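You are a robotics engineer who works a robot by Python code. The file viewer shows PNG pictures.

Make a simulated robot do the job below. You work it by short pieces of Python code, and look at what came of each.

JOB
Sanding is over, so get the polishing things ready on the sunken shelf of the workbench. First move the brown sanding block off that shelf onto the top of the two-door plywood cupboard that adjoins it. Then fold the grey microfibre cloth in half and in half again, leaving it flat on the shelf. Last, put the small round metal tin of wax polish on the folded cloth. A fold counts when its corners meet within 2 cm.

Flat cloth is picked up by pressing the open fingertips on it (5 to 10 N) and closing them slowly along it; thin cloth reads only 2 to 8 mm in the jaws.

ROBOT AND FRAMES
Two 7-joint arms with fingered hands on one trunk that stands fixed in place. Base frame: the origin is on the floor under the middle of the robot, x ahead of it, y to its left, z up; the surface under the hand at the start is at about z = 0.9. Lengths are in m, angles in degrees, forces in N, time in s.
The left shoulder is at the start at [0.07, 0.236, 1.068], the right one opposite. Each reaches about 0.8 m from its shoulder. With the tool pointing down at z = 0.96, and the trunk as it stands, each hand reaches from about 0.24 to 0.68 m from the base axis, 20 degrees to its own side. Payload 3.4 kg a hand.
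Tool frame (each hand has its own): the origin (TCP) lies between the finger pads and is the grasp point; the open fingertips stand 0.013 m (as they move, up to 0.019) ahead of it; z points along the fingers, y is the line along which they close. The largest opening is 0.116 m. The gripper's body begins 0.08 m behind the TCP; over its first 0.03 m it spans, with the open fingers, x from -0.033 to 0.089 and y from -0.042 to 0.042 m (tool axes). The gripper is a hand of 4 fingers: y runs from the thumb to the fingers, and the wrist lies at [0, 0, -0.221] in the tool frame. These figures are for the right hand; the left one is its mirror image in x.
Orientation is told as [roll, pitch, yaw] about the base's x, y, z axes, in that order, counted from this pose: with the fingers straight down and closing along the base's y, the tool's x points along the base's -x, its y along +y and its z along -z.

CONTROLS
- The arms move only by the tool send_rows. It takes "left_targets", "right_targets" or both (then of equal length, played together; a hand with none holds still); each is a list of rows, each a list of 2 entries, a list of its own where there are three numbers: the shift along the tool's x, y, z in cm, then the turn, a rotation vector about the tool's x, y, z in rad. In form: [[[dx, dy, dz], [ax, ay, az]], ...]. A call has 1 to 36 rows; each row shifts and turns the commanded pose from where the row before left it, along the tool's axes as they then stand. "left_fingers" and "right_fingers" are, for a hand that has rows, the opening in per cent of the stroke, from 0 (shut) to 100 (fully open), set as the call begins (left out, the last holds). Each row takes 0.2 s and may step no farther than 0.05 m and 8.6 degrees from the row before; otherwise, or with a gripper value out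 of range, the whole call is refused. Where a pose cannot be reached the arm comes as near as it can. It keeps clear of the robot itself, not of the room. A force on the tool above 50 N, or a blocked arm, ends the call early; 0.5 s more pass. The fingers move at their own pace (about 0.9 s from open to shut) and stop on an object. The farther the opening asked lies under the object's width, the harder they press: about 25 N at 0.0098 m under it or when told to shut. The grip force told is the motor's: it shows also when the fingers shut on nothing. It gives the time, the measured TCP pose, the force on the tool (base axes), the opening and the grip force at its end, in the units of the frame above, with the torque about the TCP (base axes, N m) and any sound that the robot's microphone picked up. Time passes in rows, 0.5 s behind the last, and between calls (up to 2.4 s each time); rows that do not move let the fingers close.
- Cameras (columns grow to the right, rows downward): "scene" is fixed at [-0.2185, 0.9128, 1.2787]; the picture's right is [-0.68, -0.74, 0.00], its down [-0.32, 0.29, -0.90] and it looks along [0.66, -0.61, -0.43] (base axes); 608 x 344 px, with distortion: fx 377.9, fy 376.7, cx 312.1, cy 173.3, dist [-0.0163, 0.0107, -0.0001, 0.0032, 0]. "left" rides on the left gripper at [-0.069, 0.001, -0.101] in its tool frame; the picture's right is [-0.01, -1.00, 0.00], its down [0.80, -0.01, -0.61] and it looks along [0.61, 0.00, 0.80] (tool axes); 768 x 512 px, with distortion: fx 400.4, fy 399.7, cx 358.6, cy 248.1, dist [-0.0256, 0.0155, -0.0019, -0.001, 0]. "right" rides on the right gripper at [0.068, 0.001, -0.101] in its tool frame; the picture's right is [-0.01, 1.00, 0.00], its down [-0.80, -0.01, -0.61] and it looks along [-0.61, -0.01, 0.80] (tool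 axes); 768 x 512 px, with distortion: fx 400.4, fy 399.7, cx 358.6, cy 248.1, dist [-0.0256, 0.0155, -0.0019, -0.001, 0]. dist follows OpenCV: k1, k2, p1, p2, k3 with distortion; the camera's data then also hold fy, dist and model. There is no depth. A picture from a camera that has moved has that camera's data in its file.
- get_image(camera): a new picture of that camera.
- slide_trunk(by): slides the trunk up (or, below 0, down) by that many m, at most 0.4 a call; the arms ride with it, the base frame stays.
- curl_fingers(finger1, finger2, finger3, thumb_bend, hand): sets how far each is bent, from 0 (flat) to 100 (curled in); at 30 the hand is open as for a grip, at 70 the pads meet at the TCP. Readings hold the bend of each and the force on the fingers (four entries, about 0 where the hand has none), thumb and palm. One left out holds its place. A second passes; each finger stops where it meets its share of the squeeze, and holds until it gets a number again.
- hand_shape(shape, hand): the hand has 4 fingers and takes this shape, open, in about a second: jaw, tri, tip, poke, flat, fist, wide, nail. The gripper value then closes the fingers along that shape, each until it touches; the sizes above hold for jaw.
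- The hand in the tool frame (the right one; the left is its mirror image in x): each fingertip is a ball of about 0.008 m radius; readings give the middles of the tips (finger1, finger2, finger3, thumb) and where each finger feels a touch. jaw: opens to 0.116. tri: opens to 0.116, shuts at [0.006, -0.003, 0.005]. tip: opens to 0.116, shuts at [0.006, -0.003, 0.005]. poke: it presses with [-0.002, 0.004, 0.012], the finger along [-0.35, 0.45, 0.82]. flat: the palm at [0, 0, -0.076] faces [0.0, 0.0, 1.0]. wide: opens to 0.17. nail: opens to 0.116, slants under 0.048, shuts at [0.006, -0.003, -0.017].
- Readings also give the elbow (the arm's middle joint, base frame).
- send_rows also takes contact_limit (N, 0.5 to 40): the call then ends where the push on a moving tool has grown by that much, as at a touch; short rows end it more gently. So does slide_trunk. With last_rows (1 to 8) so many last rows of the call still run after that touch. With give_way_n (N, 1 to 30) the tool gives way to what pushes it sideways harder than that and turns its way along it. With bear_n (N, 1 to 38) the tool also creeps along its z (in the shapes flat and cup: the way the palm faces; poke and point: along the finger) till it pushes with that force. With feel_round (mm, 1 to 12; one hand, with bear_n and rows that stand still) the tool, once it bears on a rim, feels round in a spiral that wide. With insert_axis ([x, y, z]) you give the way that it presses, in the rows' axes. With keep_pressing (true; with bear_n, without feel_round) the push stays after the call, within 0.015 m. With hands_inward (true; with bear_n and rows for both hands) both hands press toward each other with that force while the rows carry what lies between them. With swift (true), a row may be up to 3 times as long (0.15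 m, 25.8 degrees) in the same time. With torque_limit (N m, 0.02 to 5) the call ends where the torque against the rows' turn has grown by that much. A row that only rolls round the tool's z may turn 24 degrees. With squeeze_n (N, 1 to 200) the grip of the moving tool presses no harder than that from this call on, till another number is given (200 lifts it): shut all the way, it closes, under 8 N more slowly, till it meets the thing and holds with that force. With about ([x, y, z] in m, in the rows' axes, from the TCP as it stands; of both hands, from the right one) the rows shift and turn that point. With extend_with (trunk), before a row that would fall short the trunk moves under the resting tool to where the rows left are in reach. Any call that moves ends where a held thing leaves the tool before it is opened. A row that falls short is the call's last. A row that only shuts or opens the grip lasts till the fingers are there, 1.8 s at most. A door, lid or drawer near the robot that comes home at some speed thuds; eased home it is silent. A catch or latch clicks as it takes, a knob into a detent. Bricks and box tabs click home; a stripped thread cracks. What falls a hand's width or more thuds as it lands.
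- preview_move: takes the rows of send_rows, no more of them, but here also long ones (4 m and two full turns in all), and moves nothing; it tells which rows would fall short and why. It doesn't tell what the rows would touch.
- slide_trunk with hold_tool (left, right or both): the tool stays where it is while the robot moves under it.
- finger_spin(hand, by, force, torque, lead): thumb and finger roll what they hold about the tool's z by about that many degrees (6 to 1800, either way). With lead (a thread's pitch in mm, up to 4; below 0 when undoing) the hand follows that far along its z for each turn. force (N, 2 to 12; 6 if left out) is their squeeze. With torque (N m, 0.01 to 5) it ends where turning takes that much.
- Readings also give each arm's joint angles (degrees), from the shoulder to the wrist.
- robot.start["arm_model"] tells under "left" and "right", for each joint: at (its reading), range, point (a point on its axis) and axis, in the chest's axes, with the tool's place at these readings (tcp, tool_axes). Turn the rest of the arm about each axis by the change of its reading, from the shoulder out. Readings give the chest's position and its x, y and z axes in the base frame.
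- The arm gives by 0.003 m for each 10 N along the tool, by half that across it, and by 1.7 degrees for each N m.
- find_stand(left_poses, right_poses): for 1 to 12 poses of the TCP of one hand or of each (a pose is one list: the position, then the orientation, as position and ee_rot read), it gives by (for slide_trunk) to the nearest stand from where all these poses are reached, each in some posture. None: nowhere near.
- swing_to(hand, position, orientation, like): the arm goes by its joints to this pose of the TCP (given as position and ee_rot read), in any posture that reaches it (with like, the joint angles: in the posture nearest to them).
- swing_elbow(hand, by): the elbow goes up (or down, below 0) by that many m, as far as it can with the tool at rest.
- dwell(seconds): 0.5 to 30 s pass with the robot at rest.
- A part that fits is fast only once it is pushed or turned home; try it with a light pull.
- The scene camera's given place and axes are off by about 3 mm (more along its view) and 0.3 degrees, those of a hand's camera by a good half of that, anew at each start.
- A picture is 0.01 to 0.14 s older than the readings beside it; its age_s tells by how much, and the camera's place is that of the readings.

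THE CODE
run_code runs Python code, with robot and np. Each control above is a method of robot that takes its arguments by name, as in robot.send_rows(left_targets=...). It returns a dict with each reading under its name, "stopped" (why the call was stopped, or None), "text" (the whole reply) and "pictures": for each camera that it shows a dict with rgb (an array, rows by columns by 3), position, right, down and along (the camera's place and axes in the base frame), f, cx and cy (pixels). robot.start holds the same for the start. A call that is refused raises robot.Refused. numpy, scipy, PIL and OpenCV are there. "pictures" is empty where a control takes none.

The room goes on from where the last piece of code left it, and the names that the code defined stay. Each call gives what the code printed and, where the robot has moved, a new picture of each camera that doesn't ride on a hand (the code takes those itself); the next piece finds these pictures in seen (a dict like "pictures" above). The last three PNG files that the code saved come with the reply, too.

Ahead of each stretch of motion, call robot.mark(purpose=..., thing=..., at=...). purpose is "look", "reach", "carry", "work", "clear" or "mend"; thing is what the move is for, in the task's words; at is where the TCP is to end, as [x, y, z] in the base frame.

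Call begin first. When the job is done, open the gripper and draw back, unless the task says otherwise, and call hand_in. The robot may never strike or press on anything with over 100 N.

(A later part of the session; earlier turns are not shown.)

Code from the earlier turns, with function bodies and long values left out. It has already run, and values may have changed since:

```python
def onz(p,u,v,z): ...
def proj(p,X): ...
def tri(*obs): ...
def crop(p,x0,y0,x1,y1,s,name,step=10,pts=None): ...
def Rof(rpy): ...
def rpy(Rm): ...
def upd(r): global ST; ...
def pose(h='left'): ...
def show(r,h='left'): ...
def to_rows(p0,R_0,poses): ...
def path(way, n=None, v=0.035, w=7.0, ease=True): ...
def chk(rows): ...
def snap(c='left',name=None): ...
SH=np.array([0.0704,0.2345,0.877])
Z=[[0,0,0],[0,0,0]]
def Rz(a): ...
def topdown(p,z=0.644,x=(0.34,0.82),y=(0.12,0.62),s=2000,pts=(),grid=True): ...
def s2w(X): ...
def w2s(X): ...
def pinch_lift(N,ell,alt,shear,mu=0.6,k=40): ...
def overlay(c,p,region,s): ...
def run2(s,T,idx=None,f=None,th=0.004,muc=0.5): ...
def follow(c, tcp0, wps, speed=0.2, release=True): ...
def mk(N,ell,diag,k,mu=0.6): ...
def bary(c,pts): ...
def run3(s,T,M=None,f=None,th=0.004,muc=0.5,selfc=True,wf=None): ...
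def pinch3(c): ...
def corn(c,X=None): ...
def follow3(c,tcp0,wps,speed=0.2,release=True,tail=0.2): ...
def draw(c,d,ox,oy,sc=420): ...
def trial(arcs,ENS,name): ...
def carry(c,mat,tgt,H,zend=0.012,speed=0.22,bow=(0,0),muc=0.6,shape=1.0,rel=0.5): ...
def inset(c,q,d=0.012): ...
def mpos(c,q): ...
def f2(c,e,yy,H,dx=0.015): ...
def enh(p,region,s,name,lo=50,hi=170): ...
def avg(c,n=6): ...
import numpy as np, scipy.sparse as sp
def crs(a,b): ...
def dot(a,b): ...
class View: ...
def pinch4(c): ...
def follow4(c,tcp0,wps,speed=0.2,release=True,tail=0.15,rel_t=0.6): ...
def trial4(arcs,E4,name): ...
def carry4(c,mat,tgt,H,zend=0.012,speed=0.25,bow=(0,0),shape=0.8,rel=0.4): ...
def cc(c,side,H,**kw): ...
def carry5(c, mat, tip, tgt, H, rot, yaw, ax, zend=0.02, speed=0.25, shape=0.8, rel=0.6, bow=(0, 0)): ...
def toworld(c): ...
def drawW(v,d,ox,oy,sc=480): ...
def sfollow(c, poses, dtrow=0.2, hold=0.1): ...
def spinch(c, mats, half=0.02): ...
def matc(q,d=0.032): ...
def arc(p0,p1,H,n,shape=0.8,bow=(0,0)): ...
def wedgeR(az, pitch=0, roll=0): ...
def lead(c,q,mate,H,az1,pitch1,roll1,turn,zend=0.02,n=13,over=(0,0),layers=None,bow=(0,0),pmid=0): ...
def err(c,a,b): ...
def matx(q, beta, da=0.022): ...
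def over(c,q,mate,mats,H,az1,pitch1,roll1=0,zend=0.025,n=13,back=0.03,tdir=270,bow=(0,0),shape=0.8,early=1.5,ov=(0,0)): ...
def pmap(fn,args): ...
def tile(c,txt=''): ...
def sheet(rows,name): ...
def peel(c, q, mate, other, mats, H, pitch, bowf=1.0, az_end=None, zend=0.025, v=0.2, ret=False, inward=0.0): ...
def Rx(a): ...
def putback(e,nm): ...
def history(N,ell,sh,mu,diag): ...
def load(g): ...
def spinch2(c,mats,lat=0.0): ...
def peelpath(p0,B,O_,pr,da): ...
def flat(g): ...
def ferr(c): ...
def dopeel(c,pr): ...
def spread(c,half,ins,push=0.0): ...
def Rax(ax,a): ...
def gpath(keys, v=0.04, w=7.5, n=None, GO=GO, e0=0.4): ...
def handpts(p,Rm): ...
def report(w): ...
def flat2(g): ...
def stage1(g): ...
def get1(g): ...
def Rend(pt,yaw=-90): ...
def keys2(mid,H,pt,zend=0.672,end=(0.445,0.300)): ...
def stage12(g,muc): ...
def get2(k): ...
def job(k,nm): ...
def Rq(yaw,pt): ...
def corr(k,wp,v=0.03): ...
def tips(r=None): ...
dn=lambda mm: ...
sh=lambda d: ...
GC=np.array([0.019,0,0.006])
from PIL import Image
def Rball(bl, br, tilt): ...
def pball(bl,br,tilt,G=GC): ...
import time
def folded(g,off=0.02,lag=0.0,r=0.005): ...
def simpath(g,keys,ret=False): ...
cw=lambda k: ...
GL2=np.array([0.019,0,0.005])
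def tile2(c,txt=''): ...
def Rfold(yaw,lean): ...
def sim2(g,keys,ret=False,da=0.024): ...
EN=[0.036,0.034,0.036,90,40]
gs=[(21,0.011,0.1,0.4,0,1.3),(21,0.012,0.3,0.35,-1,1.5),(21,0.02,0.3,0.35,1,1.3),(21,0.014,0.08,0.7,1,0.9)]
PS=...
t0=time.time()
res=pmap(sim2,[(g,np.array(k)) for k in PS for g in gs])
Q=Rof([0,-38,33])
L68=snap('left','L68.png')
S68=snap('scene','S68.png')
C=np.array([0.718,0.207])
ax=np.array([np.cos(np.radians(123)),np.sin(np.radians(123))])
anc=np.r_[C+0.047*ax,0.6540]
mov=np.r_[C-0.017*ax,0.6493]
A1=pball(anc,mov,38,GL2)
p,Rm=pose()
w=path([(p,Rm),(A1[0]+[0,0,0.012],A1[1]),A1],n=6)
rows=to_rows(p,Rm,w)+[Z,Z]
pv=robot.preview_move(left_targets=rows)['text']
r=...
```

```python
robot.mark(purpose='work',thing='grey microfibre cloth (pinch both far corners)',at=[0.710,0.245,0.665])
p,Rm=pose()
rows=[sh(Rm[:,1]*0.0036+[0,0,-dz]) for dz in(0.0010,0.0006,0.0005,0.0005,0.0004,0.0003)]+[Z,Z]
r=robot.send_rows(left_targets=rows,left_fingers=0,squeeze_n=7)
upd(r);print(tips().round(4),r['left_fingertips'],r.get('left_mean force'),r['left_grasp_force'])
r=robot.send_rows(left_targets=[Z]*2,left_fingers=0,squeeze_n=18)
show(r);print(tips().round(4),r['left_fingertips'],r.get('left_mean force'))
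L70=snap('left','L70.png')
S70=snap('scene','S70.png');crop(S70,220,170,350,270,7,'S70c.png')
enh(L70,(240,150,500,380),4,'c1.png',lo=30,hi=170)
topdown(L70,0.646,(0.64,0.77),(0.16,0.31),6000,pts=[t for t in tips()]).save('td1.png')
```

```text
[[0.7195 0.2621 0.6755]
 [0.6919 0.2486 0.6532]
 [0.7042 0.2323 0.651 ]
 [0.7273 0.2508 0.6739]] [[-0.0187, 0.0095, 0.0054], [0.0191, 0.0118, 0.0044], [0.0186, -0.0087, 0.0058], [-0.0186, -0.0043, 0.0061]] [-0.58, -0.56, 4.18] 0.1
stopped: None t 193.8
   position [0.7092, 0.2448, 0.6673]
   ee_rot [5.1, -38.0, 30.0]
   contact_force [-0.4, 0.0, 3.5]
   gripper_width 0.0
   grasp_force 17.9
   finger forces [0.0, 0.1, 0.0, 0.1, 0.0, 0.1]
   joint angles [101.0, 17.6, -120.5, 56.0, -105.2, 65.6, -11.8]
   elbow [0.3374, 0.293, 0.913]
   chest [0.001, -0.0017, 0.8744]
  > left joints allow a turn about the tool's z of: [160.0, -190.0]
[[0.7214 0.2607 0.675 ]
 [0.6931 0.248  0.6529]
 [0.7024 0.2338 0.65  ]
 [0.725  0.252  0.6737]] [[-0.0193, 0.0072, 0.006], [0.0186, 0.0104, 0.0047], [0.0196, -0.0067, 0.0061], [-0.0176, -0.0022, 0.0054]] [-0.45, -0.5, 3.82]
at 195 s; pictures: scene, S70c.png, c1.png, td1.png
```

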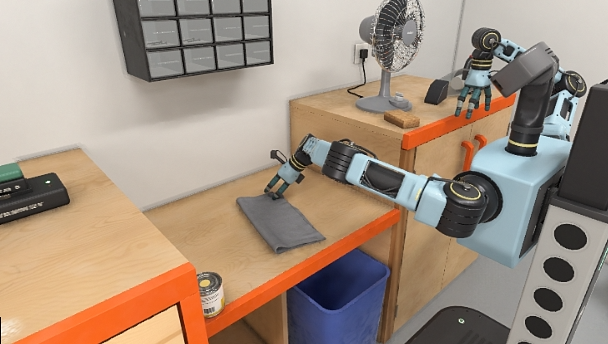

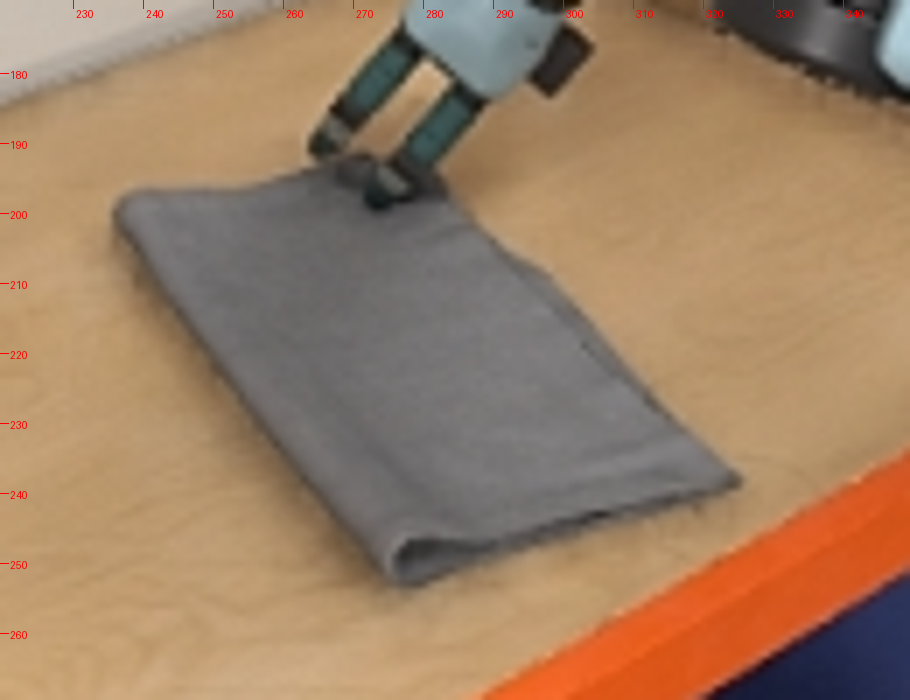

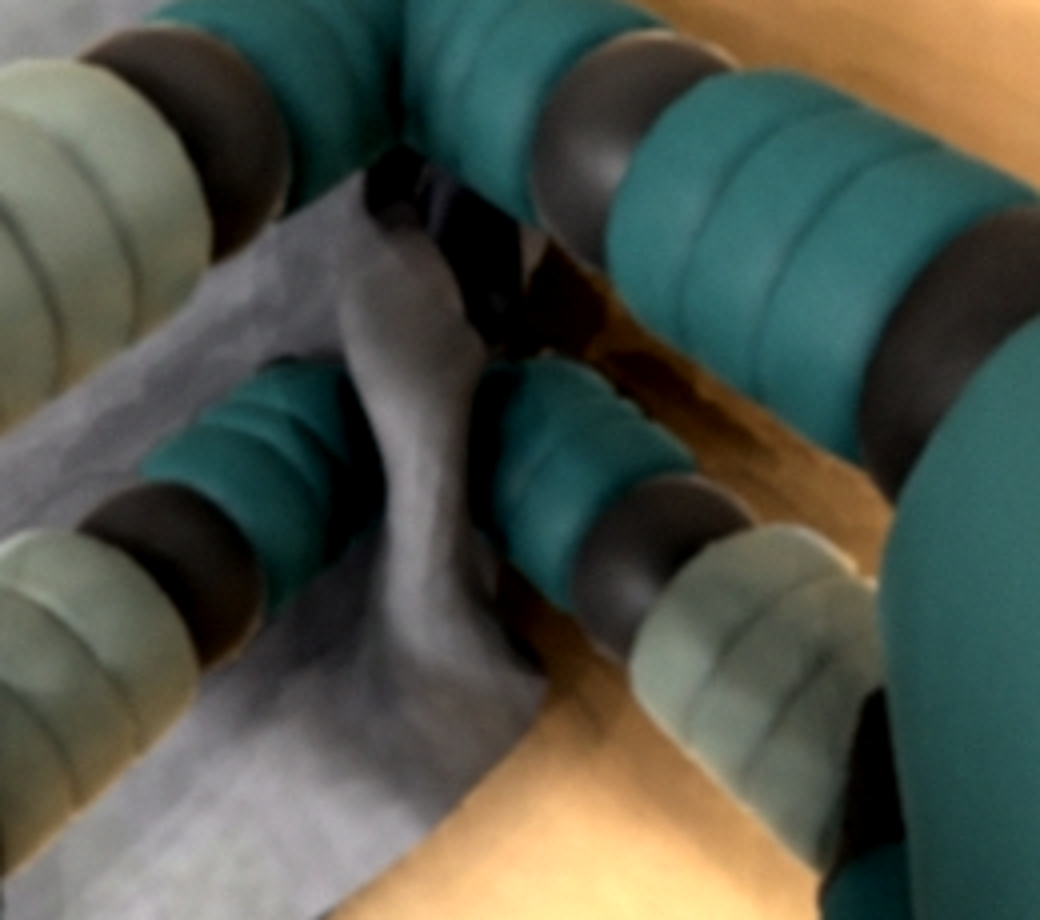

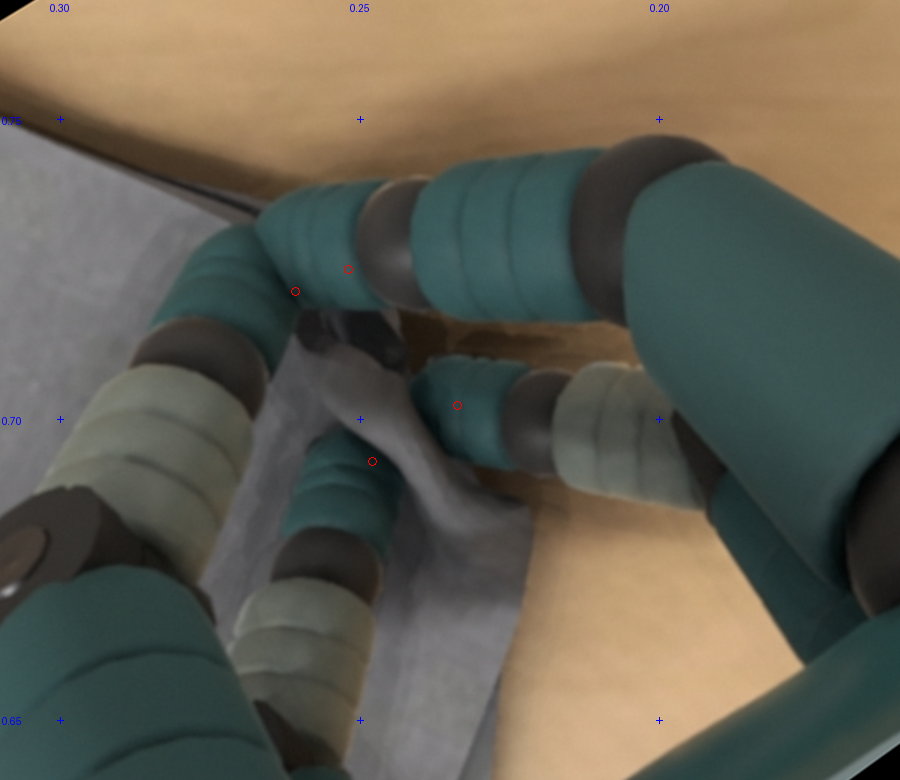

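```python
NRr=np.array([0.410,0.278,0.642]);a_=np.radians(-12);E=np.array([[np.cos(a_),np.sin(a_),0],[-np.sin(a_),np.cos(a_),0],[0,0,1]])
Rr=lambda yw,ln:Rz(-12)@Rfold(yw,ln)
p,Rm=pose();g0=p+Rm@GC;print((g0-NRr)@E.T,rpy(Rr(0,0)).round(1))
K=[[0.255,0.062,0.05,0,10],[0.15,0.11,0.062,30,30],[0.07,0.075,0.057,70,40],[0.036,0.034,0.04,90,40]]
keys=[(g0,Rm),(cw([0.281,0.032,0.028]),Rr(-2,0))]+[(cw(k[:3]),Rr(k[3],k[4])) for k in K]
W=gpath(keys,n=28,GO=GC,e0=0.3)
rows=to_rows(p,Rm,W);print(chk(rows))
print(robot.preview_move(left_targets=rows)['text'][:600])
for a,b in W[::3]+W[-1:]:
    F=handpts(a,b);print(((a+b@GC-NRr)@E.T).round(3),rpy(b).round(0),'low',(F[:,2]-F[:,3]).min().round(3),'wrist',(a-0.2214*b[:,2]).round(3))
```

```text
[0.2908 0.0226 0.0089] [ -0. -35.  33.]
(28, np.float64(1.7744199951033388), np.float64(4.62886863691387))
every row is in reach
left fingertips at the last pose, as now bent (base frame): [[0.42, 0.32, 0.693], [0.446, 0.299, 0.674], [0.458, 0.307, 0.685], [0.426, 0.322, 0.699]]
[0.286 0.027 0.02 ] [  2. -36.  31.] low 0.654 wrist [0.597 0.176 0.856]
[0.262 0.054 0.047] [ -9. -35.  38.] low 0.68 wrist [0.567 0.236 0.884]
[0.227 0.085 0.055] [-19. -35.  51.] low 0.687 wrist [0.527 0.276 0.886]
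[0.188 0.104 0.06 ] [-27. -33.  67.] low 0.691 wrist [0.482 0.294 0.882]
[0.15  0.11  0.062] [-35. -30.  82.] low 0.692 wrist [0.439 0.297 0.875]
[0.118 0.107 0.061] [-39. -29.  98.] low 0.69 wrist [0.415 0.269 0.866]
[0.093 0.095 0.06 ] [-43. -28. 113.] low 0.686 wrist [0.402 0.235 0.858]
[0.072 0.077 0.057] [-46. -26. 126.] low 0.68 wrist [0.397 0.199 0.851]
[0.052 0.055 0.05 ] [-46. -26. 138.] low 0.673 wrist [0.402 0.165 0.843]
[0.036 0.034 0.04 ] [-46. -26. 147.] low 0.663 wrist [0.409 0.138 0.833]
[0.036 0.034 0.04 ] [-46. -26. 147.] low 0.663 wrist [0.409 0.138 0.833]
at 197 s; pictures: scene
```

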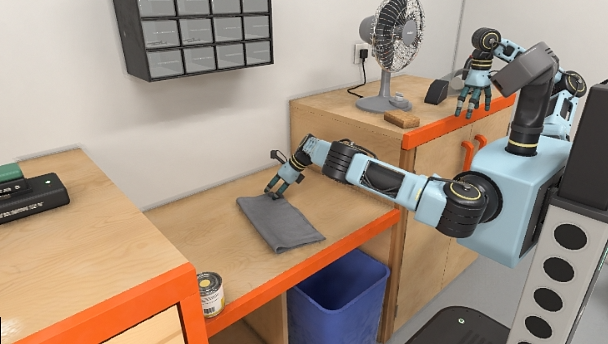

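```python
robot.mark(purpose='work',thing='grey microfibre cloth (second fold: far corners onto the near corners)',at=[float(x) for x in W[-1][0].round(3)])
r=robot.send_rows(left_targets=rows[:6])
show(r);print(tips().round(4),r['left_fingertips'])
L71=snap('left','L71.png')
S71=snap('scene','S71.png');crop(S71,220,165,350,265,7,'S71c.png')
Image.fromarray(L71['rgb']).save('L71.png')
topdown(S71,0.646,(0.36,0.82),(0.16,0.46),2200).save('td2.png')
```

```text
stopped: None t 198.4
   position [0.666, 0.3138, 0.7098]
   ee_rot [-15.8, -34.5, 46.0]
   contact_force [-0.2, 0.5, -0.3]
   gripper_width 0.0
   grasp_force 17.3
   finger forces [0.0, 0.0, 0.0, 0.0, 0.0, 0.0]
   joint angles [110.5, 45.1, -117.9, 83.7, -108.6, 59.2, -2.5]
   elbow [0.269, 0.4114, 0.9381]
   chest [0.0015, -0.0007, 0.8769]
  > left joints allow a turn about the tool's z of: [170.0, -180.0]
[[0.6763 0.3321 0.7144]
 [0.652  0.3118 0.6932]
 [0.6622 0.2982 0.6954]
 [0.6805 0.3236 0.716 ]] [[-0.0193, 0.0072, 0.006], [0.0186, 0.0104, 0.0047], [0.0196, -0.0067, 0.0061], [-0.0176, -0.0022, 0.0054]]
at 199 s; pictures: scene, S71c.png, L71.png, td2.png
```

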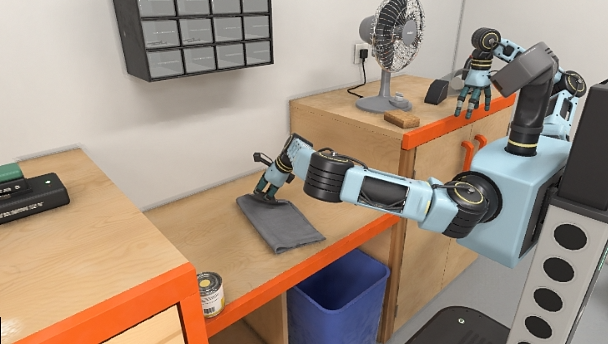

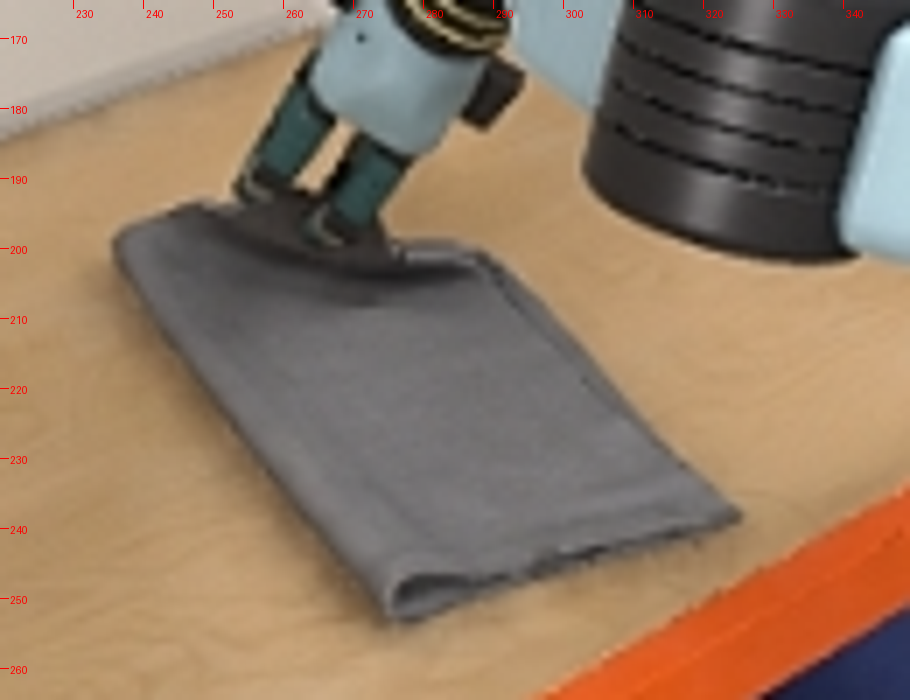

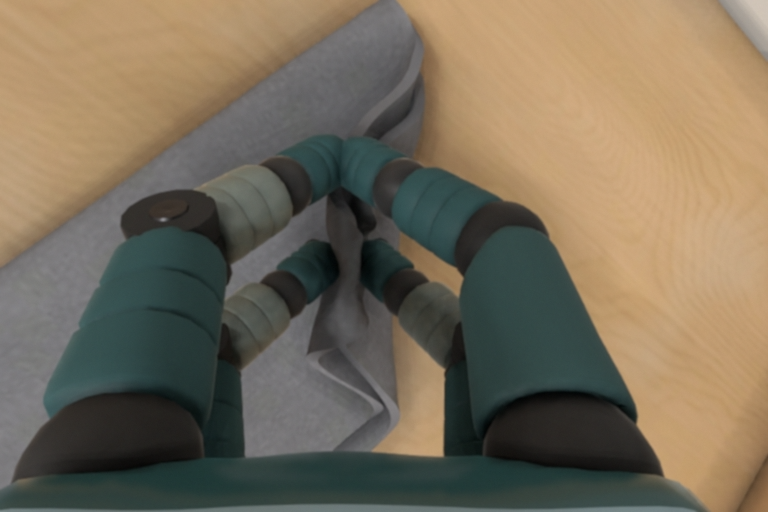

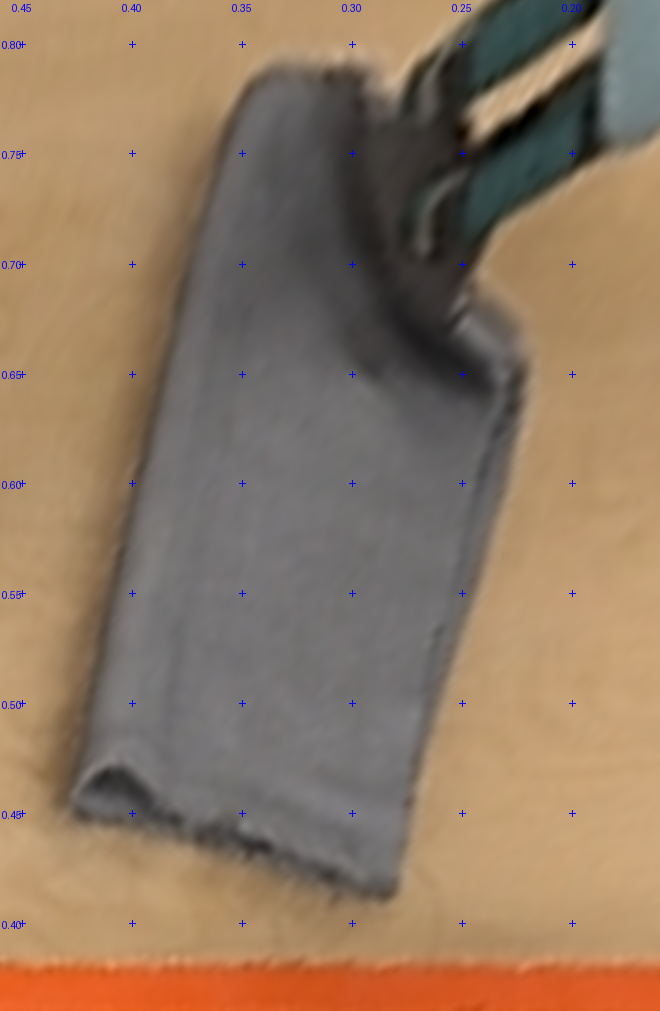

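```python
r=robot.send_rows(left_targets=rows[6:18])
show(r);print(tips().round(4),r['left_fingertips'])
L72=snap('left','L72.png')
S72=snap('scene','S72.png');crop(S72,220,165,350,265,7,'S72c.png')
Image.fromarray(L72['rgb']).save('L72.png')
topdown(S72,0.646,(0.36,0.82),(0.16,0.50),2200).save('td2.png')
```

```text
stopped: None t 204.0
   position [0.5223, 0.3687, 0.714]
   ee_rot [-41.7, -28.8, 107.5]
   contact_force [0.0, 0.2, 0.1]
   gripper_width 0.0
   grasp_force 18.0
   finger forces [0.1, 0.1, 0.0, 0.1, 0.0, 0.0]
   joint angles [115.0, 63.8, -121.1, 121.0, -133.2, 88.9, 66.3]
   elbow [0.2097, 0.4691, 0.9252]
   chest [0.0007, -0.0001, 0.8764]
  > left joints allow a turn about the tool's z of: [240.0, -110.0]
[[0.5146 0.3887 0.7152]
 [0.5213 0.3566 0.6959]
 [0.5346 0.3547 0.7049]
 [0.5223 0.3862 0.7202]] [[-0.0193, 0.0072, 0.006], [0.0186, 0.0104, 0.0047], [0.0193, -0.0058, 0.0048], [-0.0176, -0.0022, 0.0054]]
at 205 s; pictures: scene, S72c.png, L72.png, td2.png
```

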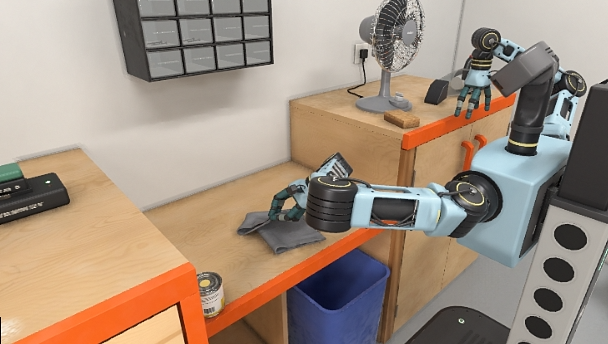

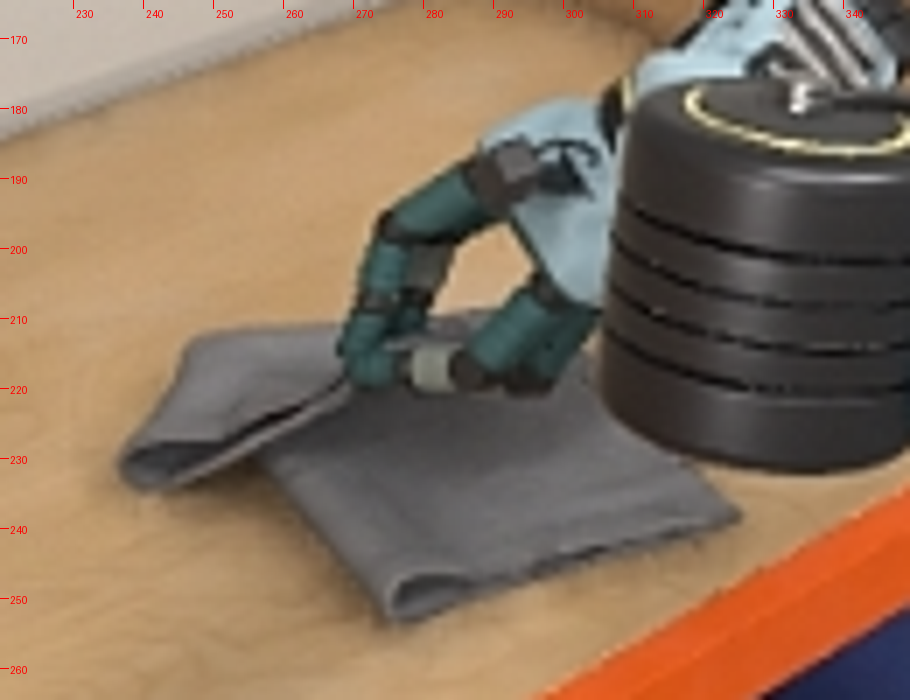

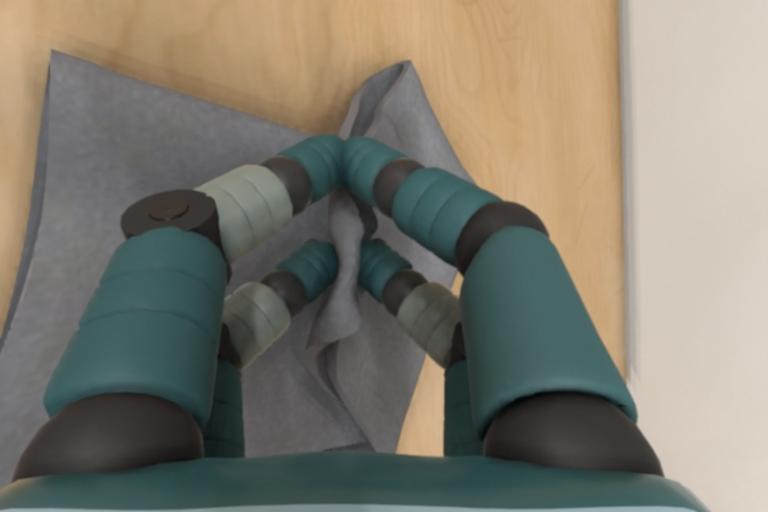

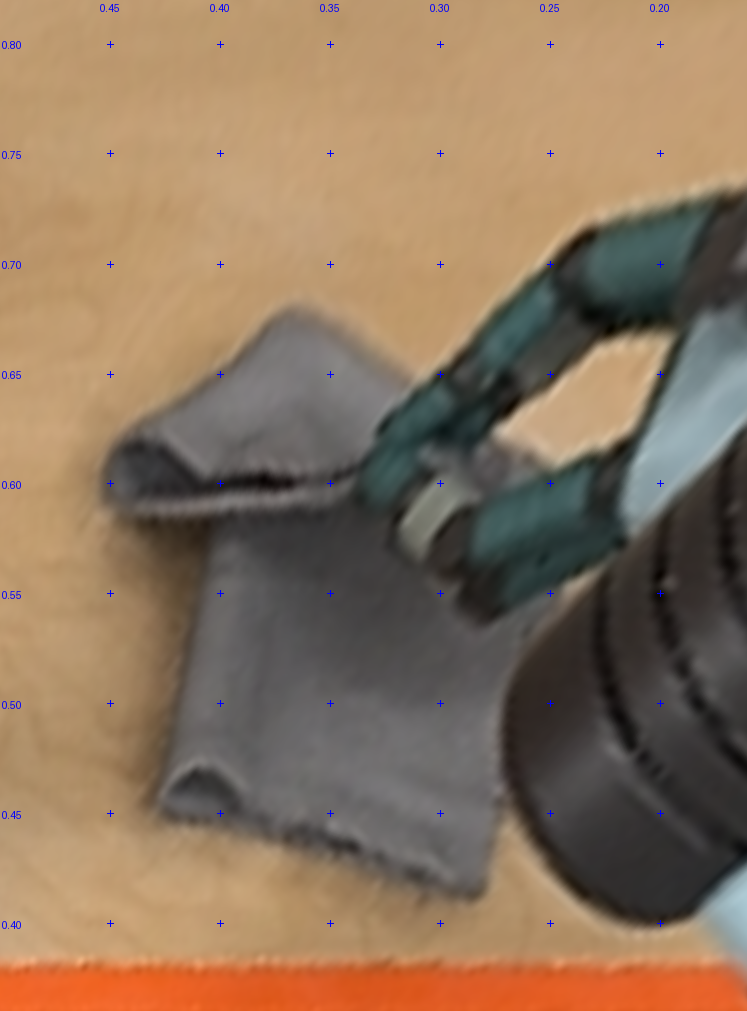

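```python
r=robot.send_rows(left_targets=rows[18:27])
show(r);print(tips().round(4),r['left_fingertips'])
p,Rm=pose();print((p+Rm@GC-NRr)@E.T)
L73=snap('left','L73.png')
S73=snap('scene','S73.png');crop(S73,230,180,350,270,8,'S73c.png')
Image.fromarray(L73['rgb']).save('L73.png')
topdown(L73,0.650,(0.38,0.64),(0.20,0.46),3600,pts=[t for t in tips()]).save('td1.png')
```

```text
stopped: None t 209.0
   position [0.4438, 0.3155, 0.6965]
   ee_rot [-46.0, -26.2, 144.6]
   contact_force [-0.2, -0.1, 0.4]
   gripper_width 0.0
   grasp_force 18.0
   finger forces [0.0, 0.1, 0.0, 0.0, 0.0, 0.0]
   joint angles [110.1, 43.1, -119.4, 117.6, -111.5, 113.8, 111.9]
   elbow [0.2801, 0.4047, 0.936]
   chest [0.0018, -0.0001, 0.8751]
  > left joints allow a turn about the tool's z of: [280.0, -60.0]
[[0.4259 0.3274 0.6966]
 [0.4513 0.3054 0.6786]
 [0.4626 0.3114 0.6887]
 [0.4333 0.3296 0.7023]] [[-0.0193, 0.0072, 0.006], [0.0186, 0.0104, 0.0047], [0.0193, -0.0058, 0.0048], [-0.0176, -0.0022, 0.0054]]
[0.0409 0.0416 0.0424]
at 210 s; pictures: scene, S73c.png, L73.png, td1.png
```

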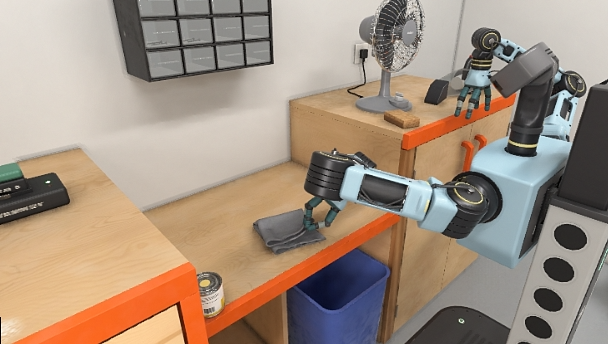

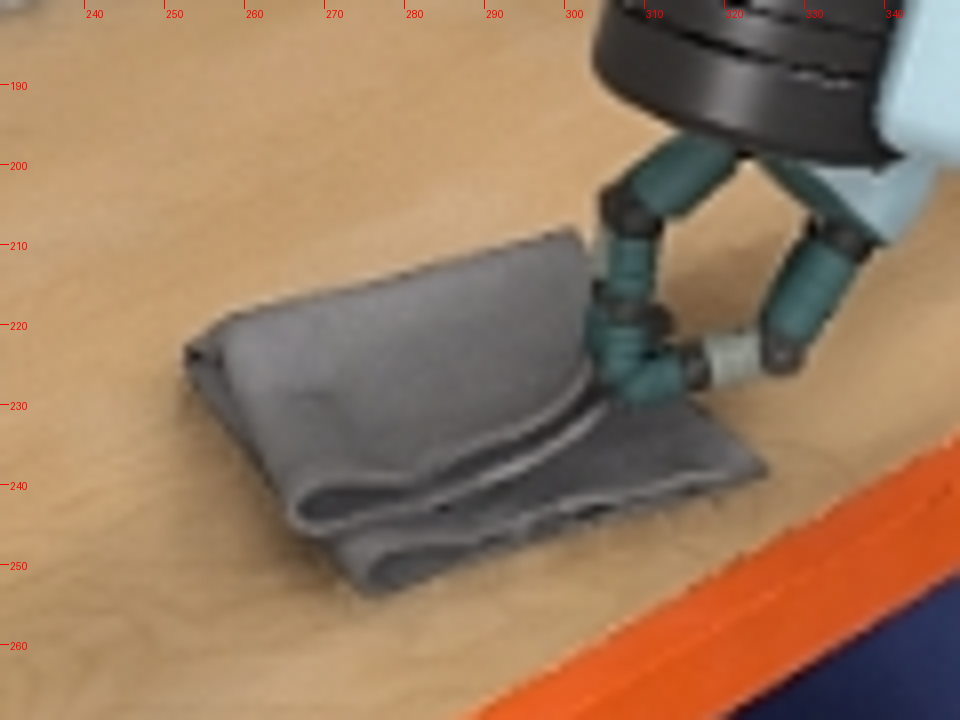

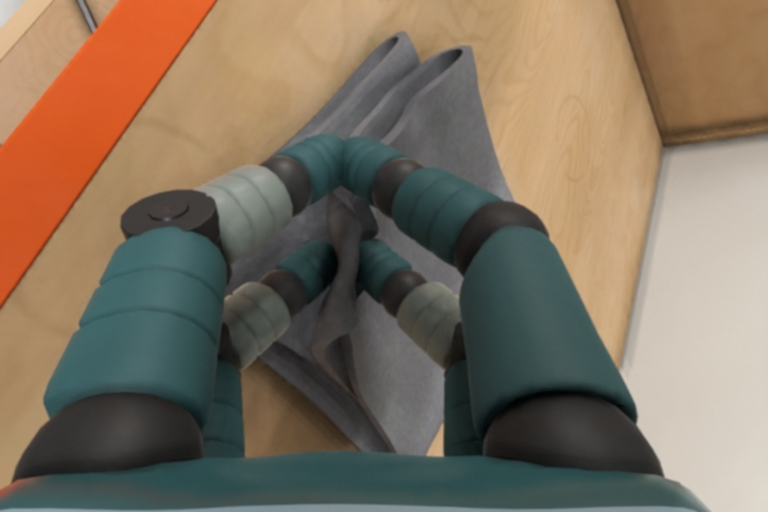

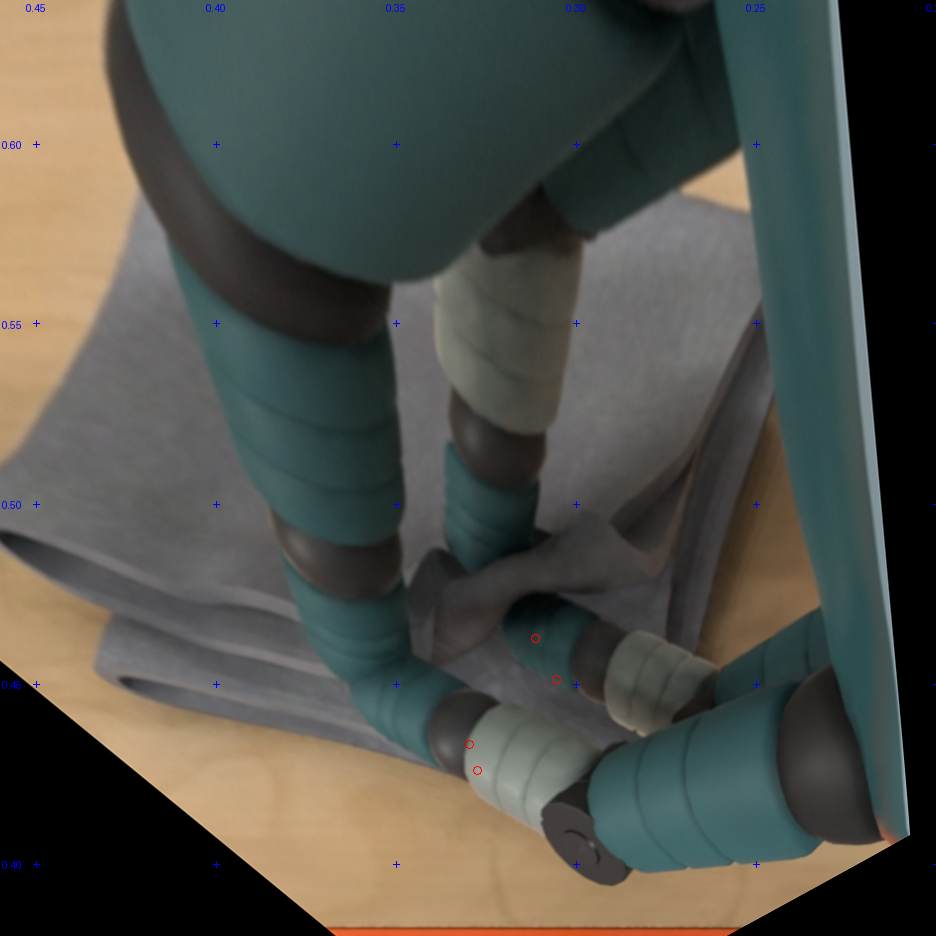

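```python
import inspect
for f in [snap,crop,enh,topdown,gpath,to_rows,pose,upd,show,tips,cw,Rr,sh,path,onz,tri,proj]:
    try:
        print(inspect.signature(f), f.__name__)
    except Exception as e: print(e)
L74=snap('left','L74'); S74=snap('scene','S74')
print(tips())
```

```text
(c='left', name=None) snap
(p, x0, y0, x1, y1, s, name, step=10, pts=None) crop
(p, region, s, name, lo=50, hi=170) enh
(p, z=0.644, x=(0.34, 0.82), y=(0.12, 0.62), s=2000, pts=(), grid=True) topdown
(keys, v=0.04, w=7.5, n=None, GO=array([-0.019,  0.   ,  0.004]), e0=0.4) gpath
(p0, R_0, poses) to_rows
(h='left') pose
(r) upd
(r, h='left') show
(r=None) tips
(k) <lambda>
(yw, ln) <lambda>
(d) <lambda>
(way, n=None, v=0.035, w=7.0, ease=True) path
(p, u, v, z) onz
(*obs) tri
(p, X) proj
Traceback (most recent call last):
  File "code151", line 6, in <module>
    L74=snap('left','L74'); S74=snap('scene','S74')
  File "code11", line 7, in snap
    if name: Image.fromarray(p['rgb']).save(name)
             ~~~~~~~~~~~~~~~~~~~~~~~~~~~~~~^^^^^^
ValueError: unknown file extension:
at 212 s; pictures: none, as the robot has not moved
```

```python
L74=snap('left','L74.png'); S74=snap('scene','S74.png')
print(tips())
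print(pose())
crop(S74,230,170,400,290,6,'c1.png')
```

```text
[[0.4259 0.3274 0.6966]
 [0.4513 0.3054 0.6786]
 [0.4626 0.3114 0.6887]
 [0.4333 0.3296 0.7023]]
(array([0.4438, 0.3155, 0.6965]), array([[ 0.7314, -0.6613,  0.1667],
       [-0.5198, -0.3823,  0.764 ],
       [-0.4415, -0.6454, -0.6233]]))
at 214 s; pictures: L74.png, S74.png, c1.png
```

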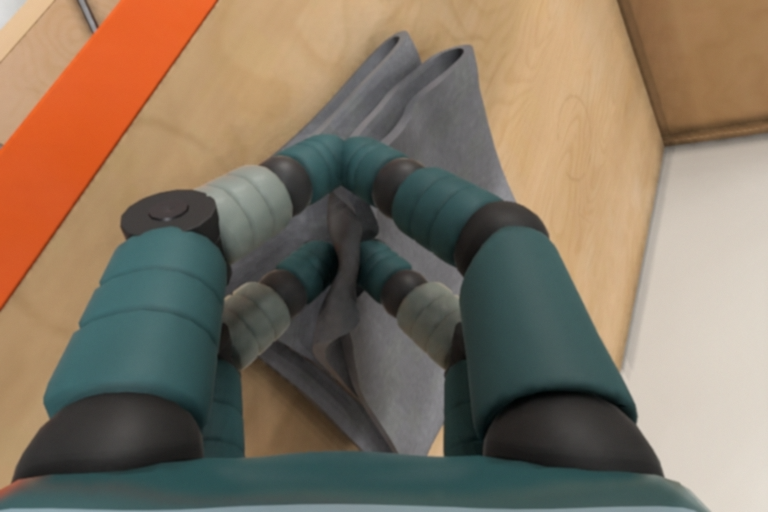

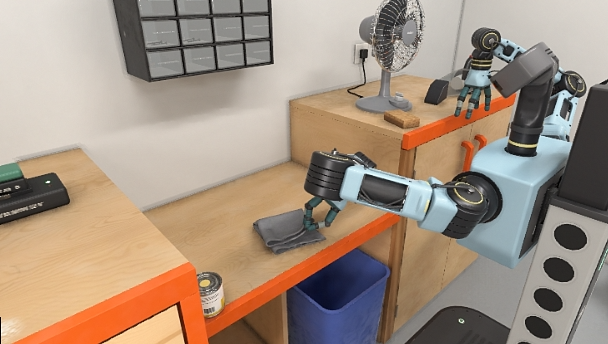

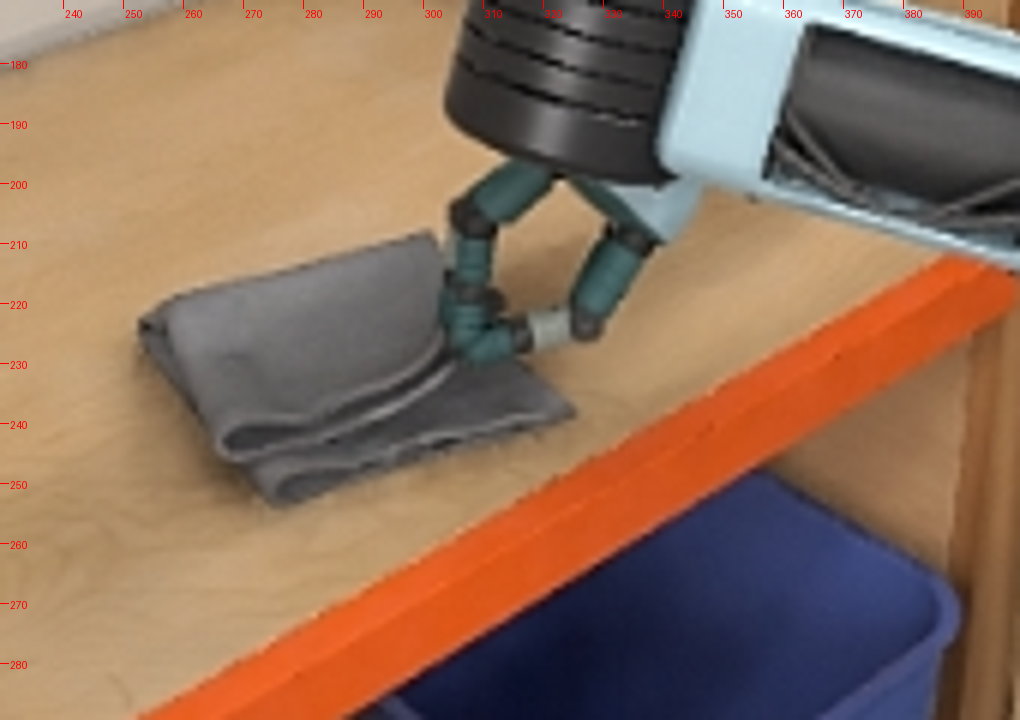

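```python
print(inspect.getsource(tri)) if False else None
enh(L74,(280,10,520,200),4,'c1.png',40,190)
enh(L74,(220,170,480,460),4,'c2.png',30,170)
enh(S74,(245,200,335,260),12,'c3.png',40,170)
```

```text
at 214 s; pictures: c1.png, c2.png, c3.png
```

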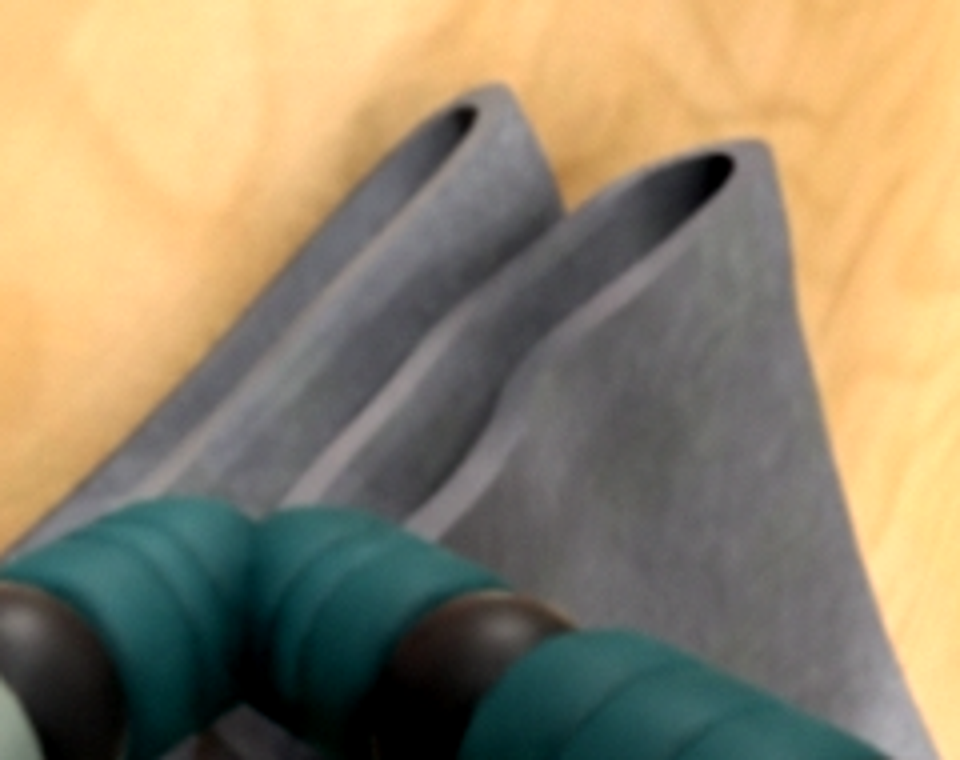

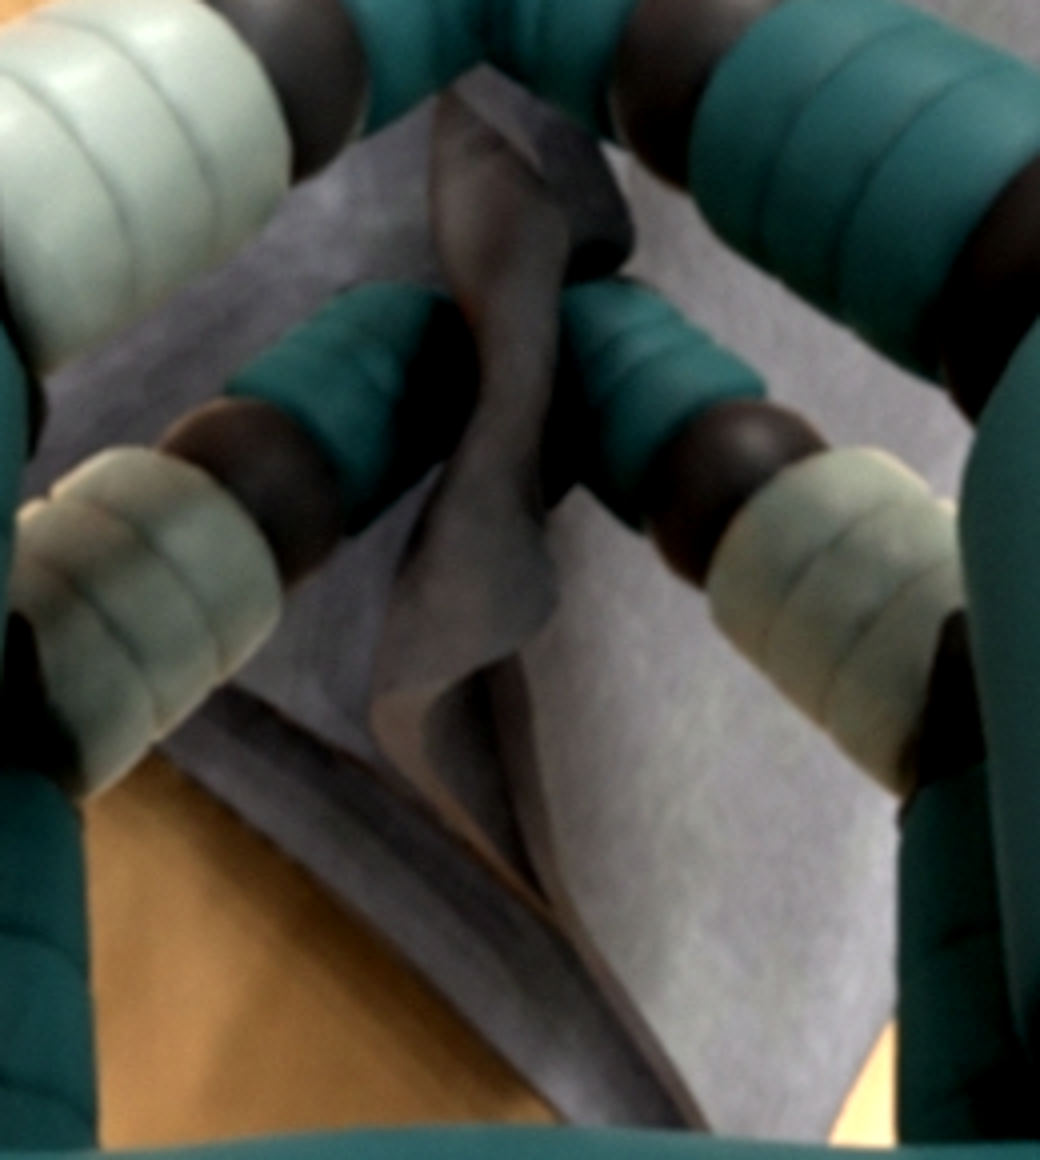

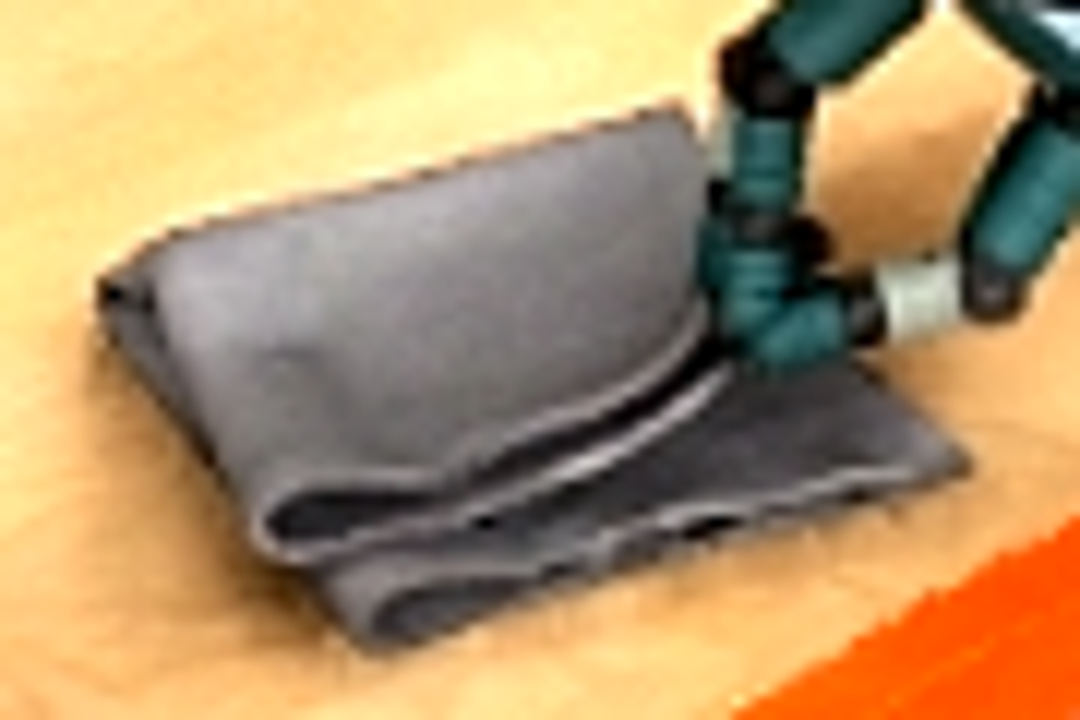

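```python
def uvh(p): 
    return np.round(np.linalg.solve(E if np.allclose(cw([1,0,0])-cw([0,0,0]),E[:,0]) else E.T, np.array(p)-NRr),4)
def T(*o):
    r=tri(*o); return r
N_=T((L74,403.7,33),(S74,275.2,252)); F_=T((L74,468.7,47),(S74,266.3,244.2))
print(N_,F_)
for q in (N_,F_):
    q=q[0] if isinstance(q,tuple) else q
    print(uvh(q))
for nm,(u,v),z in [('creaseR top',(301,209),0.665),('creaseL',(253.5,224),0.655),('creaseL top',(258.5,220),0.67),('NR',(325.5,238.5),0.644)]:
    q=onz(S74,u,v,z); print(nm,np.round(q,4),uvh(q))
p,R=pose(); print(uvh(p+R@GC))
print([ (np.round(uvh(w[0]+w[1]@GC),4)) for w in W[-5:]])
```

```text
(array([0.4528, 0.4303, 0.6514]), [0.0002, 0.0002]) (array([0.4786, 0.4402, 0.6689]), [0.0007, 0.0007])
[0.0102 0.1579 0.0094]
[0.0333 0.1729 0.0269]
creaseR top [0.5579 0.2468 0.665 ] [0.1511 0.0002 0.023 ]
creaseL [0.6009 0.398  0.655 ] [0.1618 0.157  0.013 ]
creaseL top [0.589 0.387 0.67 ] [0.1525 0.1438 0.028 ]
NR [0.4137 0.28   0.644 ] [0.0032 0.0027 0.002 ]
[0.0409 0.0416 0.0424]
[array([0.0584, 0.062 , 0.0534]), array([0.0523, 0.0546, 0.0502]), array([0.0465, 0.0474, 0.0467]), array([0.041 , 0.0405, 0.0432]), array([0.036, 0.034, 0.04 ])]
at 214 s; pictures: none, as the robot has not moved
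```

```python
p,R=pose()
print(np.round(R-Rr(88,40),3))
for (u,v,h,yw,ln) in [(0.031,0.027,0.040,88,40),(0.031,0.027,0.040,86,40),(0.031,0.027,0.040,84,40),(0.031,0.027,0.040,88,37)]:
    R1=Rr(yw,ln); g=cw([u,v,h]); p1=g-R1@GC
    ps=path([(p,R),(p1,R1)],n=4) if False else None
    from scipy.spatial.transform import Rotation as Rot, Slerp
    sl=Slerp([0,1],Rot.from_matrix([R,R1]))
    g0=p+R@GC
    poses=[]
    for s in [0.25,0.55,0.82,1.0]:
        Rs=sl(s).as_matrix(); poses.append((g0+(g-g0)*s-Rs@GC,Rs))
    rw=to_rows(p,R,poses)
    pv=robot.preview_move(left_targets=rw)
    print((u,v,h,yw,ln),pv['text'][:400])
```

```text
[[-0.007 -0.005  0.011]
 [-0.008  0.012  0.001]
 [-0.002 -0.003  0.004]]
(0.031, 0.027, 0.04, 88, 40) every row is in reach
left fingertips at the last pose, as now bent (base frame): [[0.414, 0.314, 0.694], [0.439, 0.292, 0.675], [0.45, 0.299, 0.686], [0.42, 0.317, 0.7]]
(0.031, 0.027, 0.04, 86, 40) every row is in reach
left fingertips at the last pose, as now bent (base frame): [[0.415, 0.316, 0.694], [0.439, 0.293, 0.675], [0.45, 0.299, 0.686], [0.421, 0.318, 0.7]]
(0.031, 0.027, 0.04, 84, 40) every row is in reach
left fingertips at the last pose, as now bent (base frame): [[0.415, 0.317, 0.694], [0.439, 0.293, 0.675], [0.45, 0.299, 0.686], [0.422, 0.318, 0.7]]
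(0.031, 0.027, 0.04, 88, 37) every row is in reach
left fingertips at the last pose, as now bent (base frame): [[0.415, 0.315, 0.695], [0.439, 0.292, 0.676], [0.45, 0.299, 0.686], [0.421, 0.317, 0.7]]
at 216 s; pictures: scene
```

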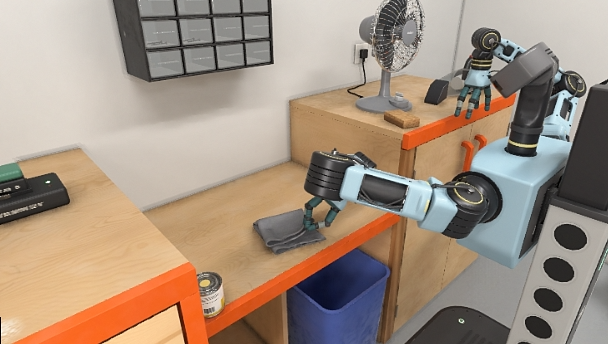

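```python
def gmove(uvh_,R1,fr=(0.25,0.55,0.82,1.0),G=GC):
    p,R=pose(); g=cw(uvh_); g0=p+R@G
    sl=Slerp([0,1],Rot.from_matrix([R,R1]))
    poses=[]
    for s in fr:
        Rs=sl(s).as_matrix(); poses.append((g0+(g-g0)*s-Rs@G,Rs))
    return to_rows(p,R,poses),poses
rw,ps=gmove([0.031,0.027,0.040],Rr(86,40))
robot.mark(purpose='work',thing='grey microfibre cloth (second fold)',at=[float(x) for x in ps[-1][0]])
r=robot.send_rows(left_targets=rw); upd(r); show(r)
L75=snap('left','L75.png'); S75=snap('scene')
enh(S75,(245,200,335,260),12,'c3.png',40,170)
p,R=pose(); print(uvh(p+R@GC))
```

```text
stopped: None t 217.8
   position [0.4316, 0.3041, 0.6941]
   ee_rot [-45.6, -26.0, 143.1]
   contact_force [0.4, 0.5, 0.5]
   gripper_width 0.0
   grasp_force 18.3
   finger forces [0.0, 0.0, 0.0, 0.1, 0.0, 0.0]
   joint angles [115.4, 39.7, -125.3, 120.6, -106.6, 109.7, 116.4]
   elbow [0.2812, 0.3924, 0.9598]
   chest [0.0011, -0.0008, 0.8775]
  > left joints allow a turn about the tool's z of: [290.0, -50.0]
[0.0313 0.0275 0.04  ]
at 218 s; pictures: scene, L75.png, c3.png
```

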